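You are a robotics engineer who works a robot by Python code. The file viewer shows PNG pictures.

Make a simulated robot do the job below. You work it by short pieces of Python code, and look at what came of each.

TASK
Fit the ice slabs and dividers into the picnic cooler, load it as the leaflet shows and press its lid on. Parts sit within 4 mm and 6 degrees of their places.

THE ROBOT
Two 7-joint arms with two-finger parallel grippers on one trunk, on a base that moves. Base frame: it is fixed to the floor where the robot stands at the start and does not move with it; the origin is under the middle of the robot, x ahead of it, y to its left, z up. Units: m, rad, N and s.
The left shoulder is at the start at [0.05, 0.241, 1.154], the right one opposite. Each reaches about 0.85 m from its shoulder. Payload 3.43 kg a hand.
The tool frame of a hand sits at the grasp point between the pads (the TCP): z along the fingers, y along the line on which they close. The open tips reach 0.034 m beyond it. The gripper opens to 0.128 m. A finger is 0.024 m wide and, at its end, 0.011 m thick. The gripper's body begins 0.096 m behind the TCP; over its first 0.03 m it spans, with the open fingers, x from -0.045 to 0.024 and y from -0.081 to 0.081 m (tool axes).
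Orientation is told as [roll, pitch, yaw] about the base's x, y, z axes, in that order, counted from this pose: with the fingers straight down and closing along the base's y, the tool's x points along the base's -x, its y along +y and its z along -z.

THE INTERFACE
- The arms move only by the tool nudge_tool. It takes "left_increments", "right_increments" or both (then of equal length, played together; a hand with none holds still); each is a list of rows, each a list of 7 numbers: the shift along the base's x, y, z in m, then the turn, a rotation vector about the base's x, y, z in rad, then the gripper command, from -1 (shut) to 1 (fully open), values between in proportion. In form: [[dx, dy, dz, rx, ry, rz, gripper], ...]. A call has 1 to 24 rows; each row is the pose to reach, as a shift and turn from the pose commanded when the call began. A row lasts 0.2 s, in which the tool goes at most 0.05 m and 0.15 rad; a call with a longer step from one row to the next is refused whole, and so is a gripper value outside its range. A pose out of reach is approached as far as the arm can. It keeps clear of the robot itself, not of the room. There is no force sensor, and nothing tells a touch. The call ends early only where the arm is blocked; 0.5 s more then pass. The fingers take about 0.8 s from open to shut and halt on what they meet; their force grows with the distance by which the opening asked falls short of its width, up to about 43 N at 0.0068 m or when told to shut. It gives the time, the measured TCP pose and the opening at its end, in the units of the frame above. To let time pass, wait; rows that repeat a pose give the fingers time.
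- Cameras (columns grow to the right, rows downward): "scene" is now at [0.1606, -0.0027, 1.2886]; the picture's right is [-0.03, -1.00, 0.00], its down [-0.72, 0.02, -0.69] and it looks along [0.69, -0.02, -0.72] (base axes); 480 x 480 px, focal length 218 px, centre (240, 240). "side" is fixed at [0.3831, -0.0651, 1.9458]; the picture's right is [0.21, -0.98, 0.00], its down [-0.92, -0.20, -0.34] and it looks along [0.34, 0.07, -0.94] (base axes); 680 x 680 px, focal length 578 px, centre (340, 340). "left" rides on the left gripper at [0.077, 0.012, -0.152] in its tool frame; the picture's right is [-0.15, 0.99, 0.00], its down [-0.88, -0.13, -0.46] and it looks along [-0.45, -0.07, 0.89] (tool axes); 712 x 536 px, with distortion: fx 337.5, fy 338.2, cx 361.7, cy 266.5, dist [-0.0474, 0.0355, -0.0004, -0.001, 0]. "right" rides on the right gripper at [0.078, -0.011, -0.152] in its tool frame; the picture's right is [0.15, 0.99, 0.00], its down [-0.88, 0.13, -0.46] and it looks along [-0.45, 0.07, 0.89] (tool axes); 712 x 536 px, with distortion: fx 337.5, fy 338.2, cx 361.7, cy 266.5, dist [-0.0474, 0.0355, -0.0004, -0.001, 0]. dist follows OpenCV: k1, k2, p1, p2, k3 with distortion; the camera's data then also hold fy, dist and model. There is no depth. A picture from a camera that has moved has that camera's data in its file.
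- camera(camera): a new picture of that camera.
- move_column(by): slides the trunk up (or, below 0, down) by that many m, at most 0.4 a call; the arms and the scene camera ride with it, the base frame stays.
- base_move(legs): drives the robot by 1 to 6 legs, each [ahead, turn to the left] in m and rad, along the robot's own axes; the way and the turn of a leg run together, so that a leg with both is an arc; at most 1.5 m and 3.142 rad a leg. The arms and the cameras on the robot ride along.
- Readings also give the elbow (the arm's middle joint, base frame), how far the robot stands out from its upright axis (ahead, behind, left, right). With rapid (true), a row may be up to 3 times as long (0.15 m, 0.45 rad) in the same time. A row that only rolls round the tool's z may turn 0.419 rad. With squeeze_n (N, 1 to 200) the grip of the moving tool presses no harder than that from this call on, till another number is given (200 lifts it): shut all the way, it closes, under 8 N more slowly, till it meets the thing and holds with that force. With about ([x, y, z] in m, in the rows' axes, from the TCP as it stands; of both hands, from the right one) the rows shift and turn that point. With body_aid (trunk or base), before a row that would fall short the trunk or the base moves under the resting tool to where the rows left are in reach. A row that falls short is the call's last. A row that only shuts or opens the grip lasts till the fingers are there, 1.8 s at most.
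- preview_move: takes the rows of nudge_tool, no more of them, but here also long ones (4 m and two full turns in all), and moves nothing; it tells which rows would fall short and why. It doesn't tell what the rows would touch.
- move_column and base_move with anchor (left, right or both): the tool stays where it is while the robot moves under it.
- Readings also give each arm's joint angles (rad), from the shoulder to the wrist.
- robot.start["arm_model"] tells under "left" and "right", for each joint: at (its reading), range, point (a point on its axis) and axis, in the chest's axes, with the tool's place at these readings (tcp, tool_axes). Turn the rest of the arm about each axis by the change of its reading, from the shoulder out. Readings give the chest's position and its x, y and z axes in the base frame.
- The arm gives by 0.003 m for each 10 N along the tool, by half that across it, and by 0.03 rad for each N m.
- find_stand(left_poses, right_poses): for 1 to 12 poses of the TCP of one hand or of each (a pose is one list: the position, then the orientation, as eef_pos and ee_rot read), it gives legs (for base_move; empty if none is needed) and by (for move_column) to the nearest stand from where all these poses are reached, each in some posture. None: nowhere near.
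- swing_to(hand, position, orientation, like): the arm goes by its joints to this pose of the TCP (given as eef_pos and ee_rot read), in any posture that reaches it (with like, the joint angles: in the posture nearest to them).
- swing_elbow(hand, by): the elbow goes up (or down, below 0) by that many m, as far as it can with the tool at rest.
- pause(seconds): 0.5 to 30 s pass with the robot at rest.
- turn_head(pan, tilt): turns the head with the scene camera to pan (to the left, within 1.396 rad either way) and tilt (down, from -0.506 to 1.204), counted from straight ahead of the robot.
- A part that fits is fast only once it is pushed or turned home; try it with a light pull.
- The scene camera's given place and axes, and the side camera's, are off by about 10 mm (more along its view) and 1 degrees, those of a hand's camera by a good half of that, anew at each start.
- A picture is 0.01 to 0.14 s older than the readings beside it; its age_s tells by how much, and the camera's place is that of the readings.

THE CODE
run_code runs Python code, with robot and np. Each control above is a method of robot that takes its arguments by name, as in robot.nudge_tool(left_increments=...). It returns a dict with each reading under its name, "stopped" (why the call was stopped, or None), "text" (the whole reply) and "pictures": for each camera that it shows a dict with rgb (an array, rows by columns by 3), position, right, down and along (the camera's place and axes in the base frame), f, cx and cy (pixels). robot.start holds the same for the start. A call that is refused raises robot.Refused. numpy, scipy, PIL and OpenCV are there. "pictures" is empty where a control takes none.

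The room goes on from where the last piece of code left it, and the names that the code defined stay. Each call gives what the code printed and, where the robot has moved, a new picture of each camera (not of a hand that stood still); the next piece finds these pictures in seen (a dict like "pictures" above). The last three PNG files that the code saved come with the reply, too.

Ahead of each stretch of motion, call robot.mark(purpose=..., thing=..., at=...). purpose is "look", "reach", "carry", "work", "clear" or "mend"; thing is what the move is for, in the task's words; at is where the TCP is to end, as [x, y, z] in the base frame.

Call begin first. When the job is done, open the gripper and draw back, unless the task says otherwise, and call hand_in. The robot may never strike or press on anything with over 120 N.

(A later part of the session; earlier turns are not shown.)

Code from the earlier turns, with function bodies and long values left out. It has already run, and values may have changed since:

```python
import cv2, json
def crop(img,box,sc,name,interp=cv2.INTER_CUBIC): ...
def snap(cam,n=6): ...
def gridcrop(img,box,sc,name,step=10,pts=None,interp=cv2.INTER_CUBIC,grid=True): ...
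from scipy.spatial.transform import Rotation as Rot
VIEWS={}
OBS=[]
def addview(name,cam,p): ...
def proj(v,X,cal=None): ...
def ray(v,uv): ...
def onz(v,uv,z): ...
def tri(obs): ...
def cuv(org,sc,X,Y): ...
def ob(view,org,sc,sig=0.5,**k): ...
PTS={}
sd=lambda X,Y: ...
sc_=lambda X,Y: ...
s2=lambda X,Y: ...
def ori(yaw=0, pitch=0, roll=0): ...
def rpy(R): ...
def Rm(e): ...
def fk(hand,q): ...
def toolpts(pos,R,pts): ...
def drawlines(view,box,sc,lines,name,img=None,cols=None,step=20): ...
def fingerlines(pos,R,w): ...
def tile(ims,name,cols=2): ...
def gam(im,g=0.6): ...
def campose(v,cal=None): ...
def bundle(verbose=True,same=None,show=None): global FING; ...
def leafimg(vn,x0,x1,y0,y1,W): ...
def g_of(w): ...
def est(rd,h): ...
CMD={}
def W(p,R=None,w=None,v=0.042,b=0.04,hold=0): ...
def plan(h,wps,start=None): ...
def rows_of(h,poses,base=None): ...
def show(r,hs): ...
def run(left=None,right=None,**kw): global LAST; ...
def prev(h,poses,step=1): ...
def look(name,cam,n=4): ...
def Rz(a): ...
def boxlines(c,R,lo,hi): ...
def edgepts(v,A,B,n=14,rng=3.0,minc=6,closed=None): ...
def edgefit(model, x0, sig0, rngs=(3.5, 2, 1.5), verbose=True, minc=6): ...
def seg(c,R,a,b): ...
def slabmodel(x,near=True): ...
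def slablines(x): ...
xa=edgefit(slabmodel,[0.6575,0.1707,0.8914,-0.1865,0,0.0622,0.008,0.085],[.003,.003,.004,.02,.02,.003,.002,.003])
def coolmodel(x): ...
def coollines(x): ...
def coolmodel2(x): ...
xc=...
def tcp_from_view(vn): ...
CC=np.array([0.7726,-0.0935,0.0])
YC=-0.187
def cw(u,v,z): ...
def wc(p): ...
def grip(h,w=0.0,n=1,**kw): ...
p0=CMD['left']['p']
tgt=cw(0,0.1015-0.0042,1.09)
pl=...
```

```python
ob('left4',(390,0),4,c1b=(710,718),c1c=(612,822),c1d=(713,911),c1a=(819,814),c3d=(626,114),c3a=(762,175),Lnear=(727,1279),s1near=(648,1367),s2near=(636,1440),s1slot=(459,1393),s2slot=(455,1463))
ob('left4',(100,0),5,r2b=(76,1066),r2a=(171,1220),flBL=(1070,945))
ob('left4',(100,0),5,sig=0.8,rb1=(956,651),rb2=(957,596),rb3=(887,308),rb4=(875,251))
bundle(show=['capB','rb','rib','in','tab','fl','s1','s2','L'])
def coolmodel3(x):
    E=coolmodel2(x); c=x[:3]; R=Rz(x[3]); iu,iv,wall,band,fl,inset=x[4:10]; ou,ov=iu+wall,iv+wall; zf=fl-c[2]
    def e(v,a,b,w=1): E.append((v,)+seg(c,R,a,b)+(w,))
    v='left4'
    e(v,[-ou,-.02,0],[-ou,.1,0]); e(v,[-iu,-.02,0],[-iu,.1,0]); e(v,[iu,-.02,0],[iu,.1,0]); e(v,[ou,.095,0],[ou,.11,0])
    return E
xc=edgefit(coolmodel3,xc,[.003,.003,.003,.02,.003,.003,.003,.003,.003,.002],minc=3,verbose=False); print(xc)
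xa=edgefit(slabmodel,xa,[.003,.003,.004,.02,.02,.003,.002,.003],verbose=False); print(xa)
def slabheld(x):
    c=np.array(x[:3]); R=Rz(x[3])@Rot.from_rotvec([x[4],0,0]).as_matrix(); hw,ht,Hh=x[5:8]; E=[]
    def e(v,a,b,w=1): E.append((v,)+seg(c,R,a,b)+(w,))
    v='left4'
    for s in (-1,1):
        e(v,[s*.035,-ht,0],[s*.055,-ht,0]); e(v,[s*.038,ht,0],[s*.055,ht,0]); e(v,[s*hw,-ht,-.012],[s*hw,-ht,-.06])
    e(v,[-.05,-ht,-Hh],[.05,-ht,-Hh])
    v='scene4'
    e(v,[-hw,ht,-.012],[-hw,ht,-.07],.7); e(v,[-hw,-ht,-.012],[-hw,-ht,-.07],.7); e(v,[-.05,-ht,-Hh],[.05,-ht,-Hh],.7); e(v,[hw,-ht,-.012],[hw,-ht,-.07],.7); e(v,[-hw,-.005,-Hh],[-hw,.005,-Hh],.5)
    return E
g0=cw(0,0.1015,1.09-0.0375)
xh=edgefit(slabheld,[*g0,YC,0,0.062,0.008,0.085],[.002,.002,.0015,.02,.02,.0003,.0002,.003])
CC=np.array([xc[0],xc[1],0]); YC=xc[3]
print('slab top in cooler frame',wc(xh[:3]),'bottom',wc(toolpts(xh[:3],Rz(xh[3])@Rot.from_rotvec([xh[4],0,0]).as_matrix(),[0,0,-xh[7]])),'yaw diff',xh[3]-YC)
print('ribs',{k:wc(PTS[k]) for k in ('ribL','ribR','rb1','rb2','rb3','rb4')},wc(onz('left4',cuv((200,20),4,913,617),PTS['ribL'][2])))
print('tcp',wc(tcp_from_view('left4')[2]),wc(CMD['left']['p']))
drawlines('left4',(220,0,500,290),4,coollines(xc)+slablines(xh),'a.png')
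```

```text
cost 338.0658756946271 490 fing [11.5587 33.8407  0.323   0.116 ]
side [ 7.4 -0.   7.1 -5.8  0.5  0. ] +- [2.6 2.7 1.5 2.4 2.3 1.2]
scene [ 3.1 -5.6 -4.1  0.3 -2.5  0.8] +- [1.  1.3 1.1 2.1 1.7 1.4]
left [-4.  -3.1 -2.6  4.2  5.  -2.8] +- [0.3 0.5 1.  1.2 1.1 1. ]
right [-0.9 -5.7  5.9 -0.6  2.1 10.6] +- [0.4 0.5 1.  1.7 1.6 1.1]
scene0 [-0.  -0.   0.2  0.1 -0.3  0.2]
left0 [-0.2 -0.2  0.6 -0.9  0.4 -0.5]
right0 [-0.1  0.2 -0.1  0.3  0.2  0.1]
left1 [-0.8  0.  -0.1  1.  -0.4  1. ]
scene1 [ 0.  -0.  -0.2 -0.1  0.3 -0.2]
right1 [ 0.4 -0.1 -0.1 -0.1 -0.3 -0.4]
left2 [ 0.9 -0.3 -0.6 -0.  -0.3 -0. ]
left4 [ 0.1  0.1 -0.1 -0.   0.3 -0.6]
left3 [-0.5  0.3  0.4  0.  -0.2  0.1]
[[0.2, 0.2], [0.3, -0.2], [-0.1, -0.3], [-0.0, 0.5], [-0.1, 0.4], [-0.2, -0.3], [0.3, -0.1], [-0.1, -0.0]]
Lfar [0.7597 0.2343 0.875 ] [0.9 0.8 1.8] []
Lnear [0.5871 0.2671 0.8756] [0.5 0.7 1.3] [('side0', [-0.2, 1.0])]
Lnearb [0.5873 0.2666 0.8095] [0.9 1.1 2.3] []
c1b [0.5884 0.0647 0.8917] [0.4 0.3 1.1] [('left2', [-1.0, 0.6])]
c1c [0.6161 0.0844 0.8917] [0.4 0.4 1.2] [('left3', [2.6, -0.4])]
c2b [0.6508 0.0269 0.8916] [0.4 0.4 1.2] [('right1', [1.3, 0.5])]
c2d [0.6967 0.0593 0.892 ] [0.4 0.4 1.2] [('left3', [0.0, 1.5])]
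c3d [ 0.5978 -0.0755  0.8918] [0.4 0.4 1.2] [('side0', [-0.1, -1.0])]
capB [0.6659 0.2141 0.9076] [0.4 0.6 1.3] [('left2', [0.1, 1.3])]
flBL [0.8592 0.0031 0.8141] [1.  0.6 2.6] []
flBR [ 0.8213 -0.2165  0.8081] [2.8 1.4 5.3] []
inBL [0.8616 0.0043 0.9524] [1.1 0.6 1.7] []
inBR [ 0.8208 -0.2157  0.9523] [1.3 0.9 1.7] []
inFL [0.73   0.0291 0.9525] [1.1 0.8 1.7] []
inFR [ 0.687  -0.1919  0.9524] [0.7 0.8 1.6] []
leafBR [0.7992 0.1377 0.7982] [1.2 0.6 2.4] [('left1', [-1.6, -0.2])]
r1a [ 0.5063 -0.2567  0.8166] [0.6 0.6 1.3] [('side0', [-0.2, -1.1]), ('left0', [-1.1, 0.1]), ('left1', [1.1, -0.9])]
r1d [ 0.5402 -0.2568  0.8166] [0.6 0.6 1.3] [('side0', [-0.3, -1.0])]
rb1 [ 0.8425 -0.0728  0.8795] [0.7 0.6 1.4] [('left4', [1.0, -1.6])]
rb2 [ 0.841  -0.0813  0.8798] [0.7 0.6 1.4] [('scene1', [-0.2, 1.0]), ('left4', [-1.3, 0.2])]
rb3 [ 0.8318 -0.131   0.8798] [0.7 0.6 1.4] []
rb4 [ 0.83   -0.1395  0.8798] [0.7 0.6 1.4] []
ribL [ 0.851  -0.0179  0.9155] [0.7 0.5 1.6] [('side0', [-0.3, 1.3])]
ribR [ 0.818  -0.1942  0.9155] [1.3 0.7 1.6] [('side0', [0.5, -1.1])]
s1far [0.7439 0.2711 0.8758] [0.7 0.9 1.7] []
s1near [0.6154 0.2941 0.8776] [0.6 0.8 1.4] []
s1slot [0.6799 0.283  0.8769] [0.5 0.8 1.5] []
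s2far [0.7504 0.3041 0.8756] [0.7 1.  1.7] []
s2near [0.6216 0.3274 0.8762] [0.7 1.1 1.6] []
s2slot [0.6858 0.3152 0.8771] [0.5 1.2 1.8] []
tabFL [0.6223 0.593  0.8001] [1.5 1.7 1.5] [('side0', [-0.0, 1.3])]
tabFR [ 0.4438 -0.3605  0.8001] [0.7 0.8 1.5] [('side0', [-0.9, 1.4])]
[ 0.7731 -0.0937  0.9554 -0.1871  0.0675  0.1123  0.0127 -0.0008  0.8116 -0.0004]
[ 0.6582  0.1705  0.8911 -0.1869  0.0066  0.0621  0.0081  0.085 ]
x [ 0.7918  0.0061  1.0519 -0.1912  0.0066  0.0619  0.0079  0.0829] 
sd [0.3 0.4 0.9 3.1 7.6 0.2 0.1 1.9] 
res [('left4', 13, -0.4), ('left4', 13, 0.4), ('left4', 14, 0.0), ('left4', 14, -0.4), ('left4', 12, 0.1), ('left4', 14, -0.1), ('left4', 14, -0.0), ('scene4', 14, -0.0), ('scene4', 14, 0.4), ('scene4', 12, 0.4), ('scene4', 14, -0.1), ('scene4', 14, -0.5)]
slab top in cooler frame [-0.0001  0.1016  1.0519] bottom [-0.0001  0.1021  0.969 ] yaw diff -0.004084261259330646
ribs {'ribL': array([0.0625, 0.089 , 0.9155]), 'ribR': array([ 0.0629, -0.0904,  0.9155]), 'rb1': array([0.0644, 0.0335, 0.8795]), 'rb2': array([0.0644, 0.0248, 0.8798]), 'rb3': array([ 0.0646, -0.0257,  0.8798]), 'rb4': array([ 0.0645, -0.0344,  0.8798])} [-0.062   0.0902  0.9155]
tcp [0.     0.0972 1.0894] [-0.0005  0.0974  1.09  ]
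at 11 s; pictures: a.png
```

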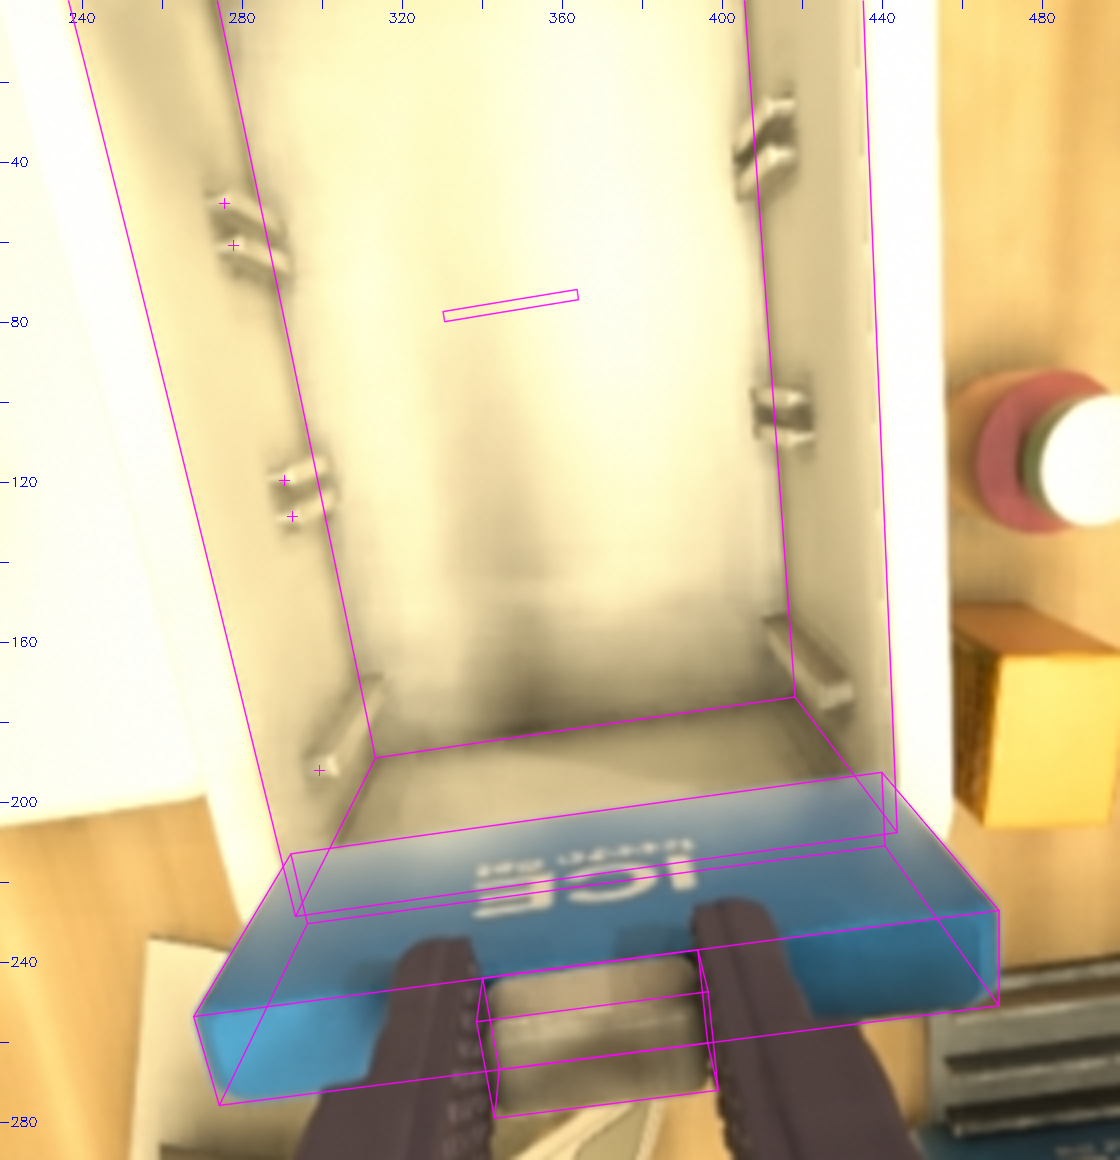

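```python
p=CMD['left']['p'].copy(); R=ori(YC+np.pi/2-0.001)
robot.mark(purpose="carry",thing="first ice slab",at=[p[0],p[1],0.932])
r=run(left=plan('left',[W([p[0],p[1],1.024],R,v=0.02)]))
if abs(r['left_eef_pos'][2]-1.024)<0.0025:
    r=run(left=plan('left',[W([p[0],p[1],0.945],v=0.022),W([p[0],p[1],0.931],v=0.008)]))
look('left5','left'); look('scene5','scene')
gridcrop(VIEWS['left5']['rgb'],(180,60,560,360),3,'a.png')
gridcrop(VIEWS['scene5']['rgb'],(140,180,300,310),6,'b.png')
```

```text
["left joints allow a turn about the tool's z of: [2.443, -3.84]"]
left t 12.1 pos [0.7915, 0.0021, 1.0239] err mm [ 0.8 -0.  -0.1] rot err [-0.001 -0.001  0.001] w 0.0316 q [1.923, 0.463, -1.744, 1.494, -1.258, 1.585, -0.572] elbow [0.6644, 0.2737, 1.2492] chest z 1.1539
["left joints allow a turn about the tool's z of: [2.443, -3.84]"]
left t 13.8 pos [0.7908, -0.0002, 0.9344] err mm [ 0.1 -2.3  3.4] rot err [-0.001 -0.002  0.001] w 0.0316 q [1.785, 0.473, -1.829, 1.557, -1.375, 1.417, -0.534] elbow [0.6684, 0.2732, 1.2095] chest z 1.1552
at 14 s; pictures: scene, left, side, a.png, b.png
```

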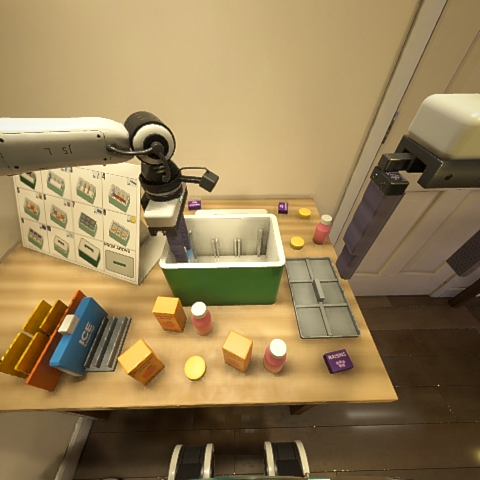

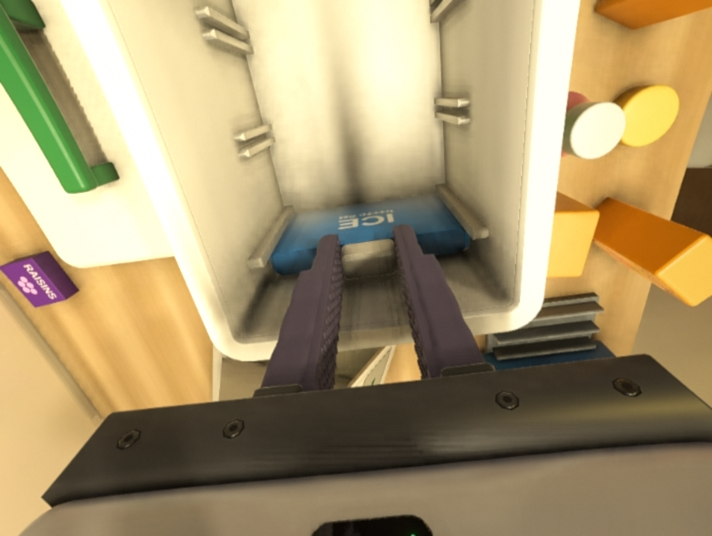

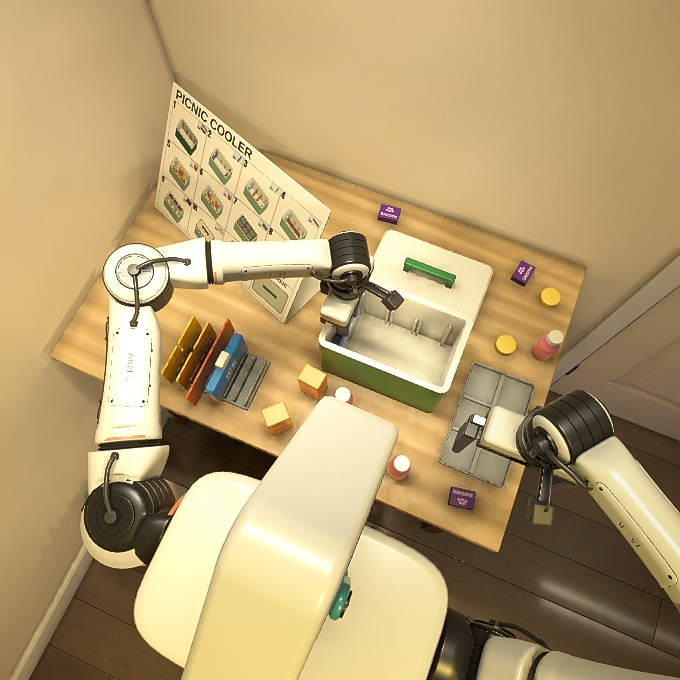

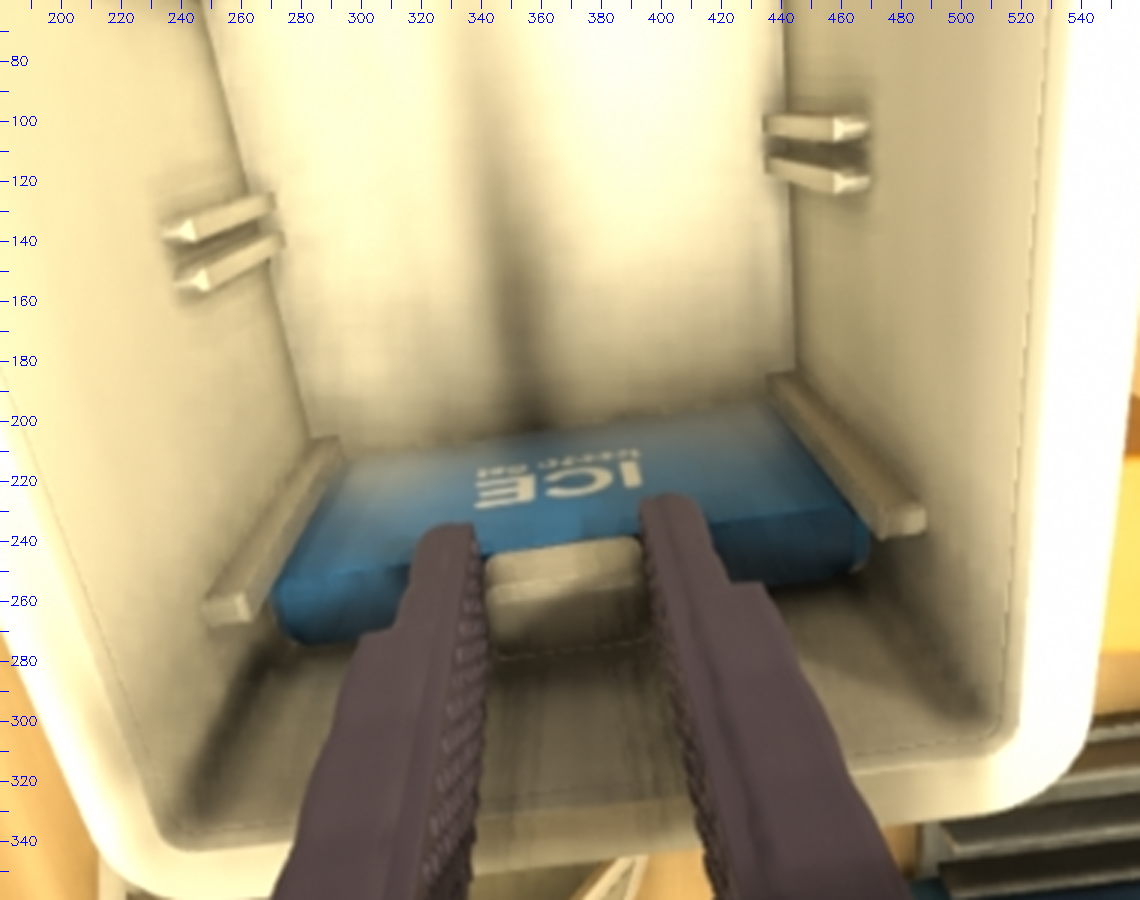

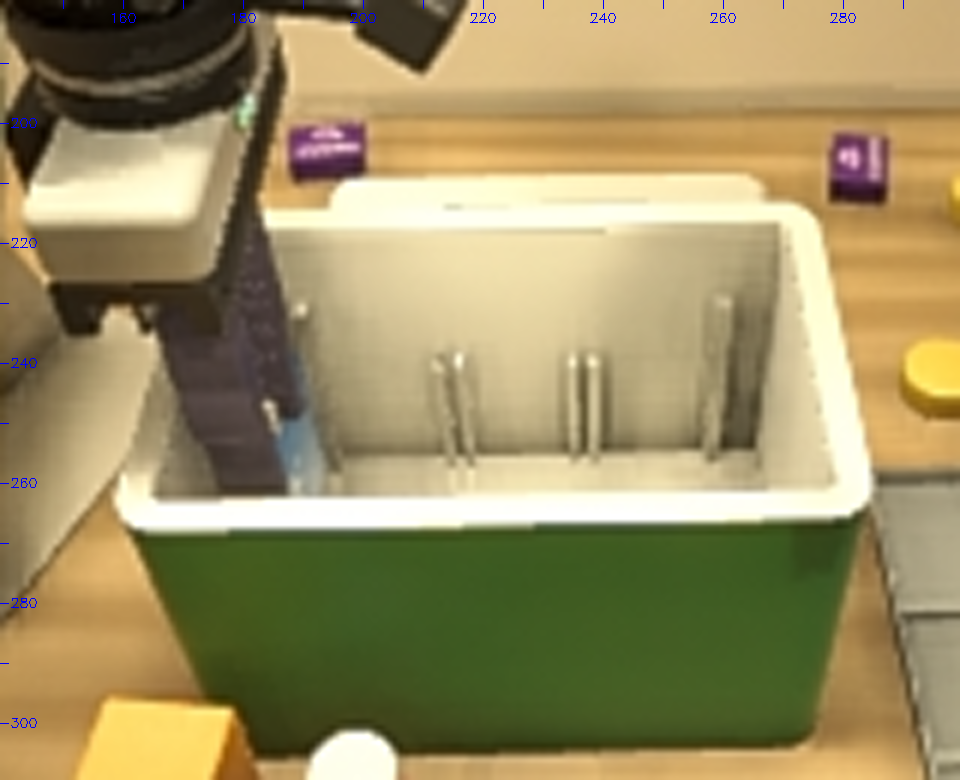

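```python
p=CMD['left']['p'].copy()
robot.mark(purpose="work",thing="first ice slab",at=[p[0],p[1],0.934])
r=run(left=[dict(CMD['left'],p=np.array([p[0],p[1],0.9275]))]*2)
look('left5b','left')
r=run(left=[dict(CMD['left'],p=np.array([p[0],p[1],z])) for z in (0.934,0.9385)])
look('left5c','left')
def flow(a,b,box):
    x0,y0,x1,y1=box
    A=cv2.cvtColor(VIEWS[a]['f32'][y0:y1,x0:x1],cv2.COLOR_RGB2GRAY); B=cv2.cvtColor(VIEWS[b]['f32'][y0:y1,x0:x1],cv2.COLOR_RGB2GRAY)
    M=np.eye(2,3,dtype=np.float32); cc,M=cv2.findTransformECC(A,B,M,cv2.MOTION_TRANSLATION,(3,100,1e-5),None,3); return np.round(M[:,2],2),round(cc,3)
for n,b in dict(ribB=(235,240,270,280),ribF=(465,215,500,245),ice=(335,205,400,228),cap=(345,240,390,280),handle=(50,150,130,210),rack=(500,290,610,350)).items(): print(n,flow('left5','left5b',b),flow('left5','left5c',b))
```

```text
["left joints allow a turn about the tool's z of: [2.443, -3.84]"]
left t 14.3 pos [0.7908, -0.0002, 0.9344] err mm [ 0.1 -2.3  6.9] rot err [-0.001 -0.002  0.001] w 0.0316 q [1.784, 0.473, -1.827, 1.553, -1.375, 1.417, -0.536] elbow [0.673, 0.2744, 1.2072] chest z 1.1552
["left joints allow a turn about the tool's z of: [2.443, -3.84]"]
left t 15.0 pos [0.7924, 0.0011, 0.9388] err mm [ 1.7 -1.   0.3] rot err [-0.001 -0.001  0.001] w 0.0316 q [1.794, 0.475, -1.82, 1.557, -1.368, 1.428, -0.534] elbow [0.6706, 0.2743, 1.2119] chest z 1.1549
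ribB (array([-0.02,  0.04], dtype=float32), 0.999) (array([ 2.5, -4.2], dtype=float32), 0.928)
ribF (array([0.03, 0.02], dtype=float32), 0.999) (array([-3.6 , -3.76], dtype=float32), 0.989)
ice (array([0.01, 0.  ], dtype=float32), 1.0) (array([ 0.03, -0.09], dtype=float32), 0.991)
cap (array([-0.01,  0.  ], dtype=float32), 1.0) (array([ 0.15, -0.03], dtype=float32), 0.999)
handle (array([-0.03, -0.01], dtype=float32), 0.999) (array([ 4.99, -1.72], dtype=float32), 0.991)
rack (array([0.05, 0.05], dtype=float32), 1.0) (array([-6.3 , -3.45], dtype=float32), 0.956)
at 15 s; pictures: scene, left, side
```

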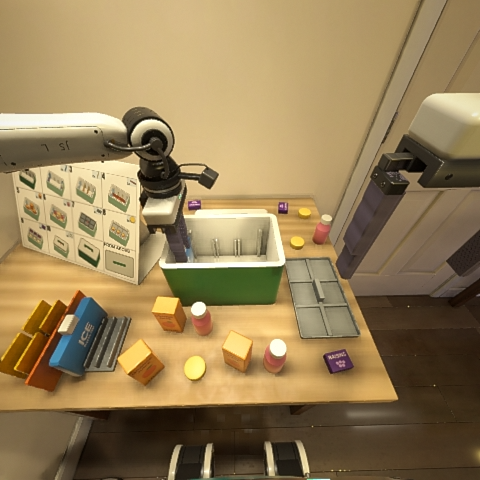

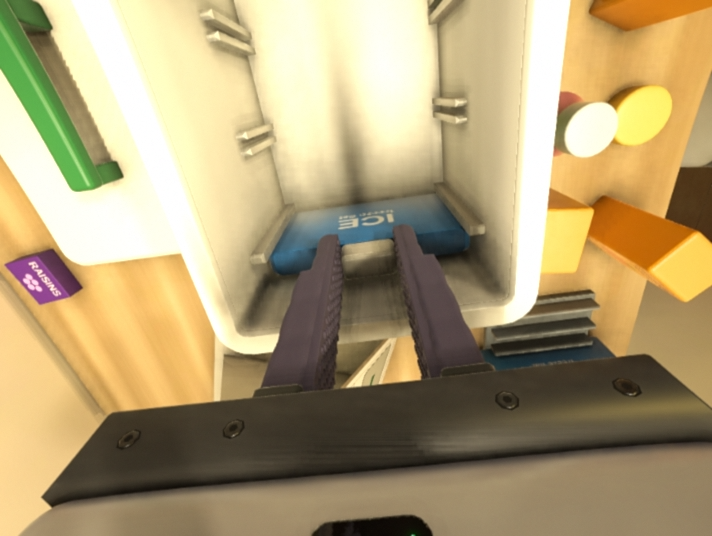

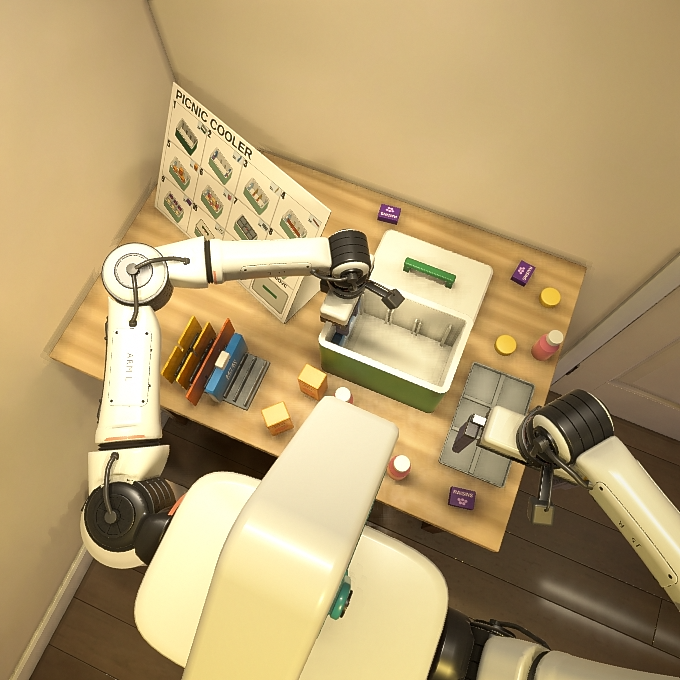

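```python
def slabBmodel(x):
    c=np.array(x[:3]); R=Rz(x[3])@Rot.from_rotvec([x[4],0,0]).as_matrix(); hw,ht,Hh=x[5],x[6],x[7]; E=[]
    def e(v,a,b,w=1): E.append((v,)+seg(c,R,a,b)+(w,))
    for v in ('left0','left1','scene4','side4','left4'):
        for s in (-1,1):
            for u0,u1 in ((-0.055,-0.025),(0.025,0.055)): e(v,[u0,s*ht,0],[u1,s*ht,0],0.5 if v in('scene4','side4') else 1)
    for s in (-1,1):
        e('left2',[.022,s*ht,0],[.045,s*ht,0]); e('left2',[-.033,s*ht,0],[-.022,s*ht,0])
    e('left4',[-hw,-ht,-0.012],[-hw,-ht,-0.06]); e('left3',[-hw,-ht,-0.012],[-hw,-ht,-0.06]); e('left1',[hw,-ht,-0.012],[hw,-ht,-0.06]); e('scene4',[hw,-ht,-0.012],[hw,-ht,-0.06],.5)
    return E
xb=edgefit(slabBmodel,[0.666,0.2135,0.891,-0.187,0,0.062,0.008,0.084],[.003,.003,.002,.02,.02,.0003,.0002,.003])
tile([drawlines('left3',(270,230,500,360),4,slablines(xb),None),drawlines('left1',(430,0,630,150),4,slablines(xb),None),drawlines('scene4',(30,280,150,380),6,slablines(xb),None),drawlines('left4',(440,260,590,350),6,slablines(xb),None)],'a.png')
```

```text
x [ 0.6662  0.2139  0.8903 -0.1874  0.0042  0.0622  0.0082  0.084 ] 
sd [ 0.3  0.4  0.7  2.8 13.2  0.2  0.1  3. ] 
res [('left0', 14, -0.1), ('left0', 12, 0.0), ('left0', 14, 0.1), ('left0', 12, -0.4), ('left1', 11, 0.1), ('left1', 14, 0.1), ('left1', 10, 0.1), ('left1', 14, -0.0), ('scene4', 14, 0.1), ('scene4', 14, 0.1), ('scene4', 14, 0.4), ('scene4', 14, 0.4), ('side4', 14, 0.3), ('side4', 14, 0.3), ('side4', 14, 0.1), ('side4', 14, 0.3), ('left4', 14, -0.4), ('left4', 14, -0.2), ('left4', 14, 0.1), ('left4', 14, -0.1), ('left2', 14, 0.0), ('left2', 14, -0.1), ('left2', 14, 0.1), ('left2', 14, 0.0), ('left4', 14, 0.0), ('left3', 10, -0.9), ('left1', 14, 0.3), ('scene4', 14, -0.2)]
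at 15 s; pictures: a.png
```

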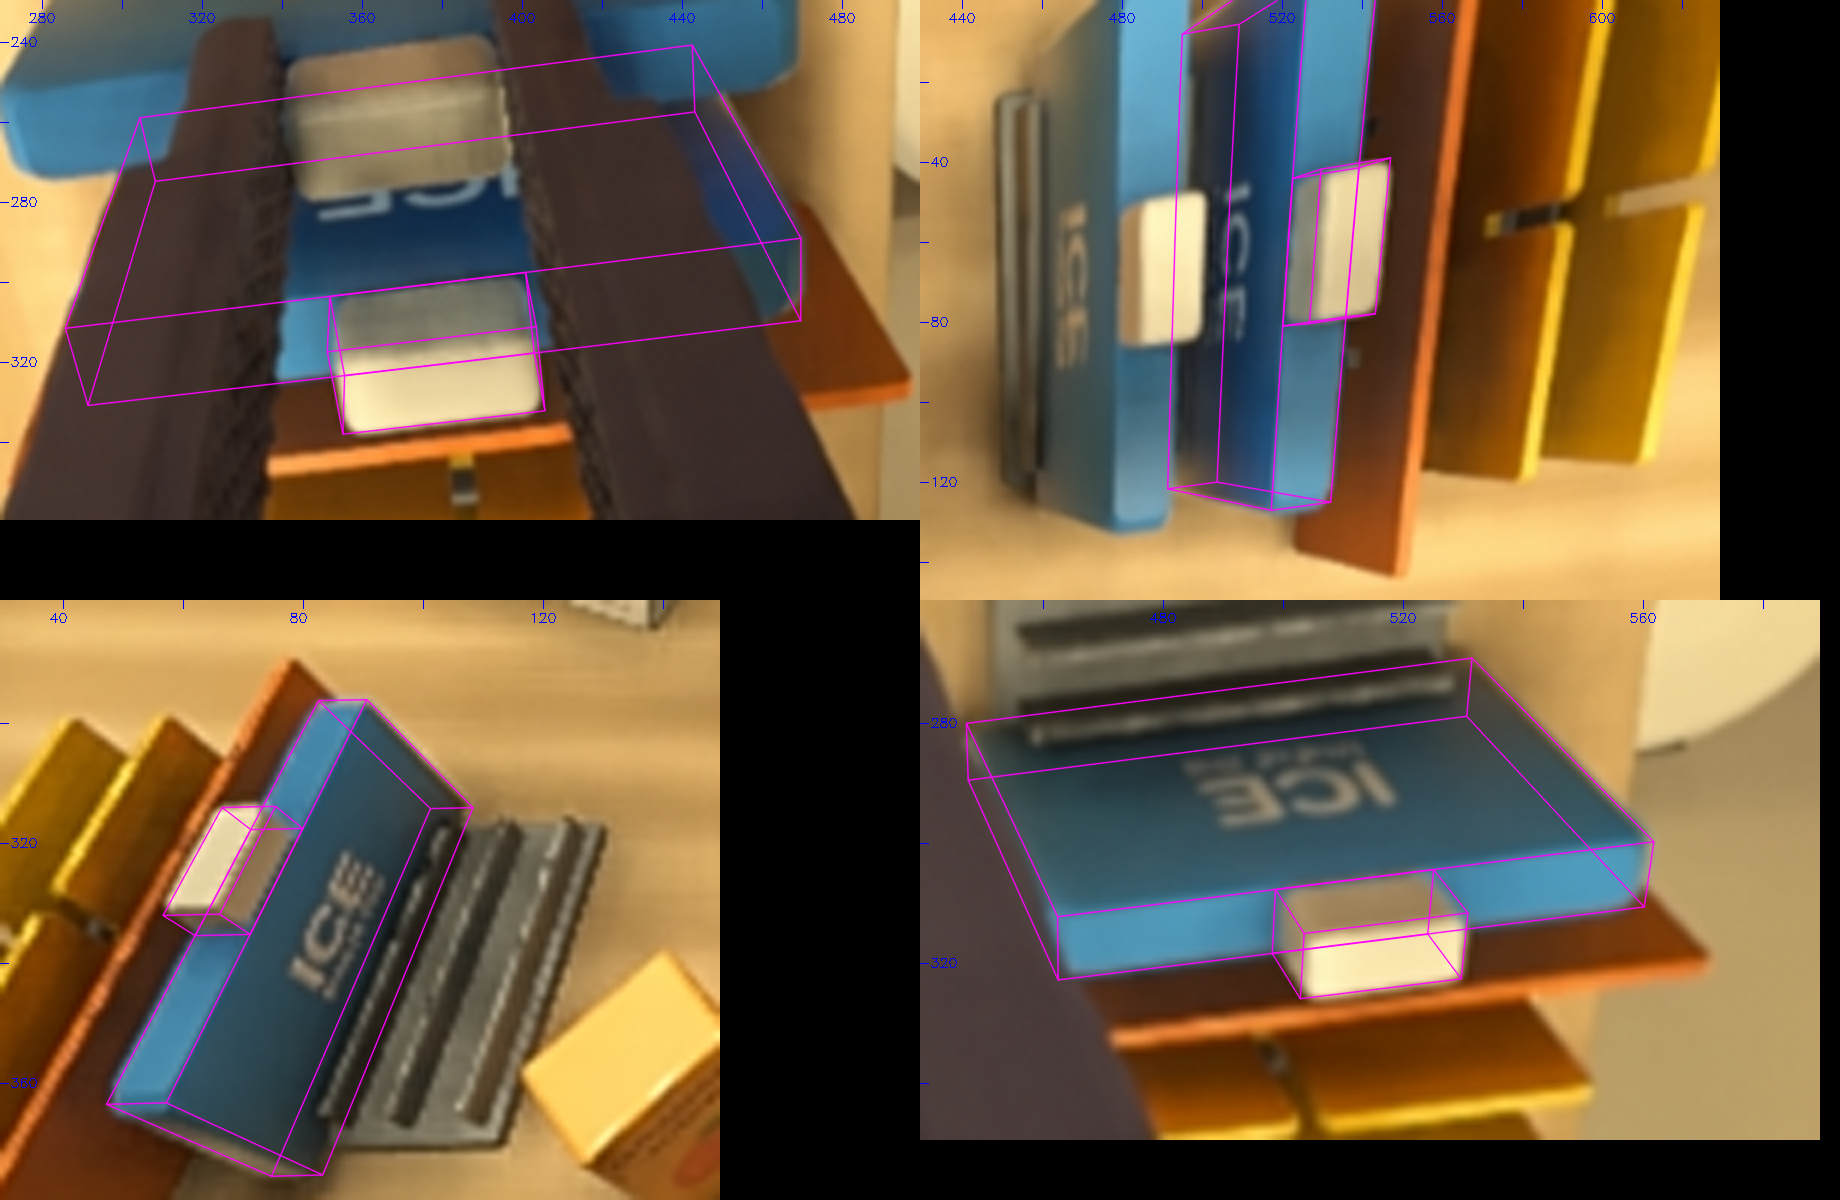

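```python
p=CMD['left']['p'].copy()
robot.mark(purpose="work",thing="first ice slab",at=[p[0],p[1],0.934])
run(left=[dict(CMD['left'],p=np.array([p[0],p[1],0.933]))])
robot.mark(purpose="clear",thing="first ice slab",at=[p[0],p[1],0.934])
grip('left',0.056)
gB=np.array([0.6668,0.218,0.929])
robot.mark(purpose="reach",thing="second ice slab",at=list(gB))
run(left=plan('left',[W([p[0],p[1]-0.002,1.025],v=0.035,b=0.025),W([gB[0],gB[1],1.02],b=0.05),W(gB,v=0.025)]))
look('left6','left'); look('scene6','scene'); look('side6','side')
drawlines('left6',(240,150,520,360),4,slablines(xb),'a.png')
gridcrop(VIEWS['side6']['rgb'],(305,260,485,410),6,'b.png')
```

```text
["left joints allow a turn about the tool's z of: [2.443, -3.84]"]
left t 15.7 pos [0.7911, 0.0022, 0.9331] err mm [0.4 0.1 0.1] rot err [-0.001 -0.002  0.001] w 0.0316 q [1.784, 0.475, -1.826, 1.557, -1.377, 1.419, -0.534] elbow [0.6713, 0.2734, 1.2091] chest z 1.155
["left joints allow a turn about the tool's z of: [2.443, -3.84]"]
left t 16.4 pos [0.7912, 0.0021, 0.9332] err mm [ 0.5 -0.   0.2] rot err [-0.001 -0.002  0.001] w 0.0567 q [1.784, 0.475, -1.826, 1.557, -1.377, 1.419, -0.534] elbow [0.6713, 0.2734, 1.2091] chest z 1.155
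["left joints allow a turn about the tool's z of: [2.269, -3.665]"]
left t 19.5 pos [0.6663, 0.2187, 0.9279] err mm [-0.5  0.7 -1.1] rot err [-0.001 -0.001  0.001] w 0.0567 q [1.887, 1.337, -1.871, 2.278, -1.511, 1.527, -0.648] elbow [0.5168, 0.4804, 1.177] chest z 1.1533
at 19 s; pictures: scene, left, side, a.png, b.png
```

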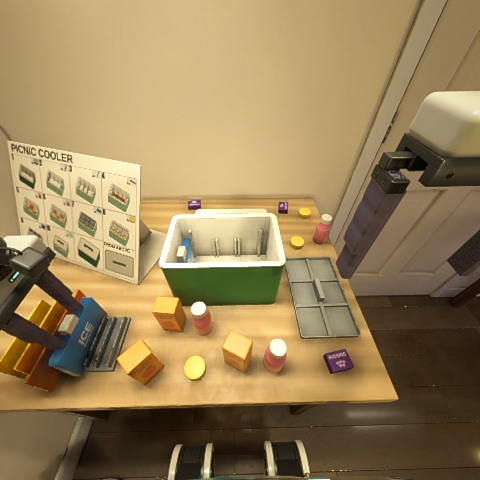

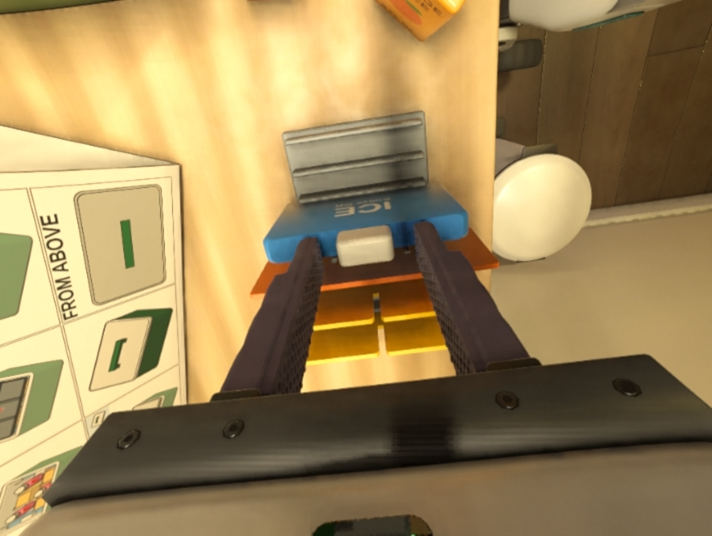

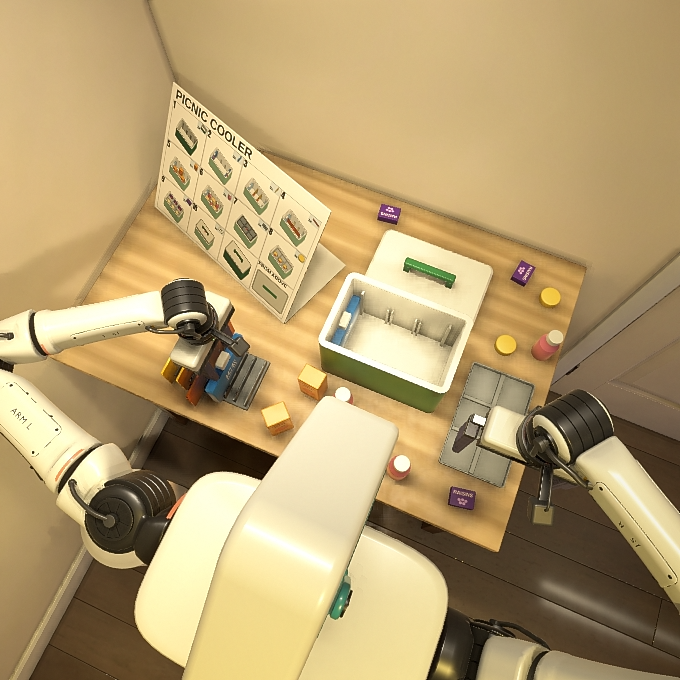

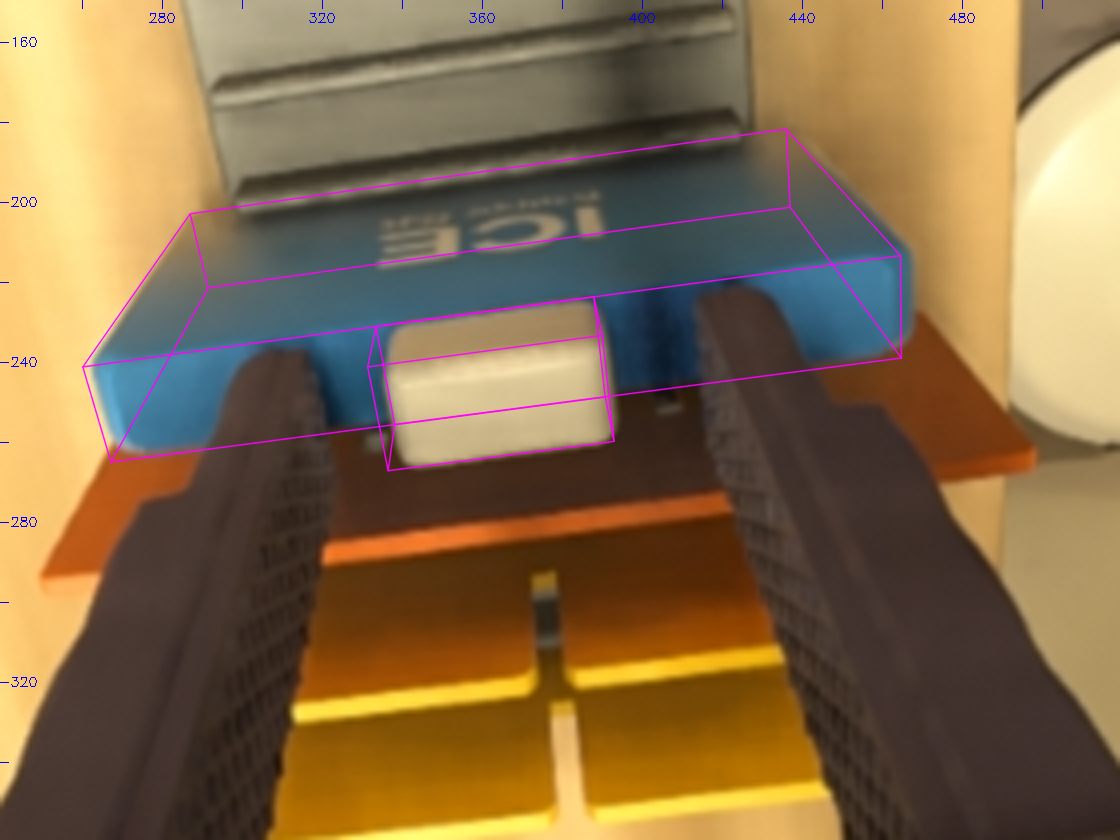

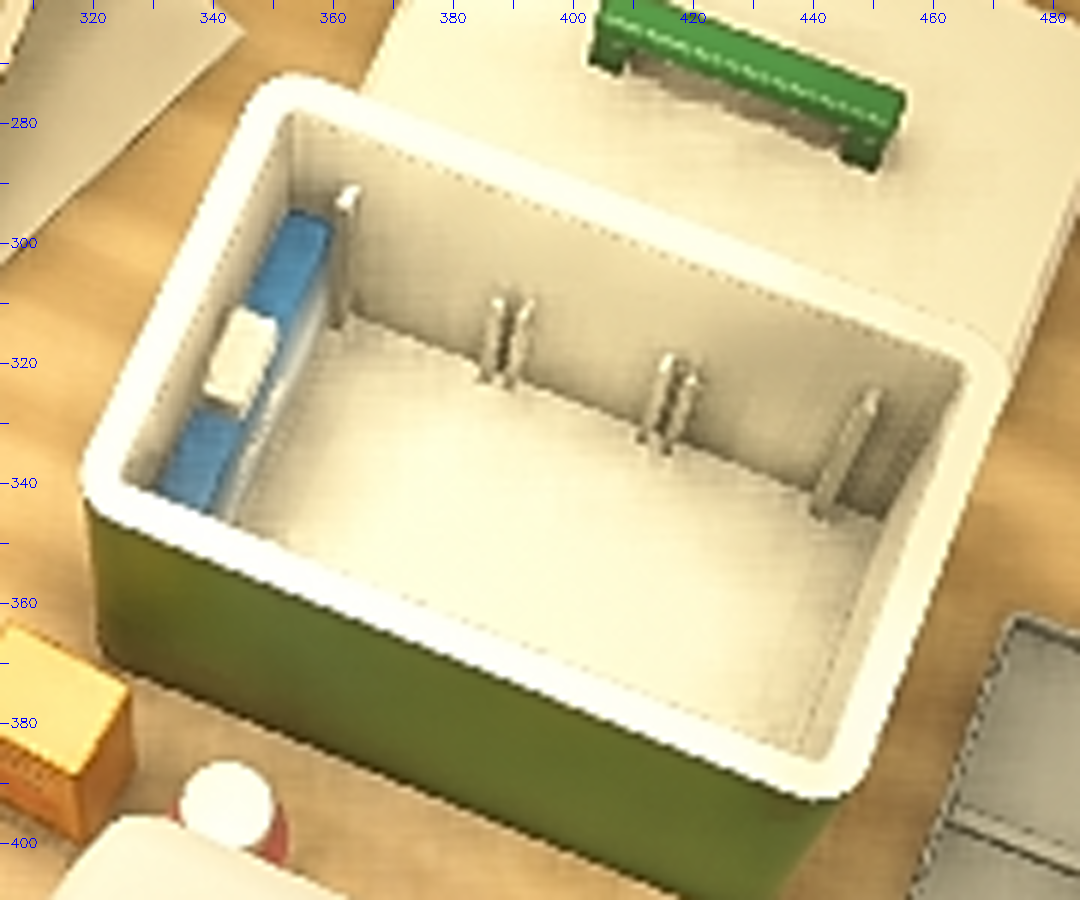

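```python
grip('left',0.0,squeeze_n=25)
p0=CMD['left']['p']; BL=np.array([0.0005,0,0]); tgt=cw(0,-0.1018+0.0043,1.09)-BL
robot.mark(purpose="carry",thing="second ice slab",at=list(cw(0,-0.0975,0.933)))
pl=plan('left',[W(p0+[0,0,0.04],v=0.025,b=0.01),W(p0+[0.015,-0.03,0.178],b=0.08),W(tgt+[0,0,0.012],ori(YC+np.pi/2-0.001),b=0.01),W(tgt,v=0.02)])
prev('left',pl)
run(left=pl)
look('left7','left'); look('scene7','scene'); look('side7','side'); look('right7','right')
gridcrop(VIEWS['left7']['rgb'],(200,100,560,400),4,'a.png')
gridcrop(VIEWS['scene7']['rgb'],(200,150,320,290),7,'b.png')
gridcrop(VIEWS['right7']['rgb'],(380,270,560,430),6,'c.png')
```

```text
["left joints allow a turn about the tool's z of: [2.269, -3.665]"]
left t 21.0 pos [0.6663, 0.2187, 0.9277] err mm [-0.5  0.7 -1.3] rot err [-0.001 -0.002  0.001] w 0.0314 q [1.885, 1.337, -1.871, 2.279, -1.513, 1.527, -0.648] elbow [0.5133, 0.4795, 1.1739] chest z 1.1533
16 rows: every row is in reach
["left joints allow a turn about the tool's z of: [2.443, -3.665]"]
left t 24.7 pos [0.7558, -0.1909, 1.0886] err mm [ 1.4 -1.4 -1.4] rot err [-0.001 -0.002  0.001] w 0.0314 q [1.998, -0.176, -1.696, 0.85, -1.124, 1.698, -0.55] elbow [0.633, 0.0789, 1.2768] chest z 1.1534
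at 25 s; pictures: scene, left, side, a.png, b.png, c.png
```

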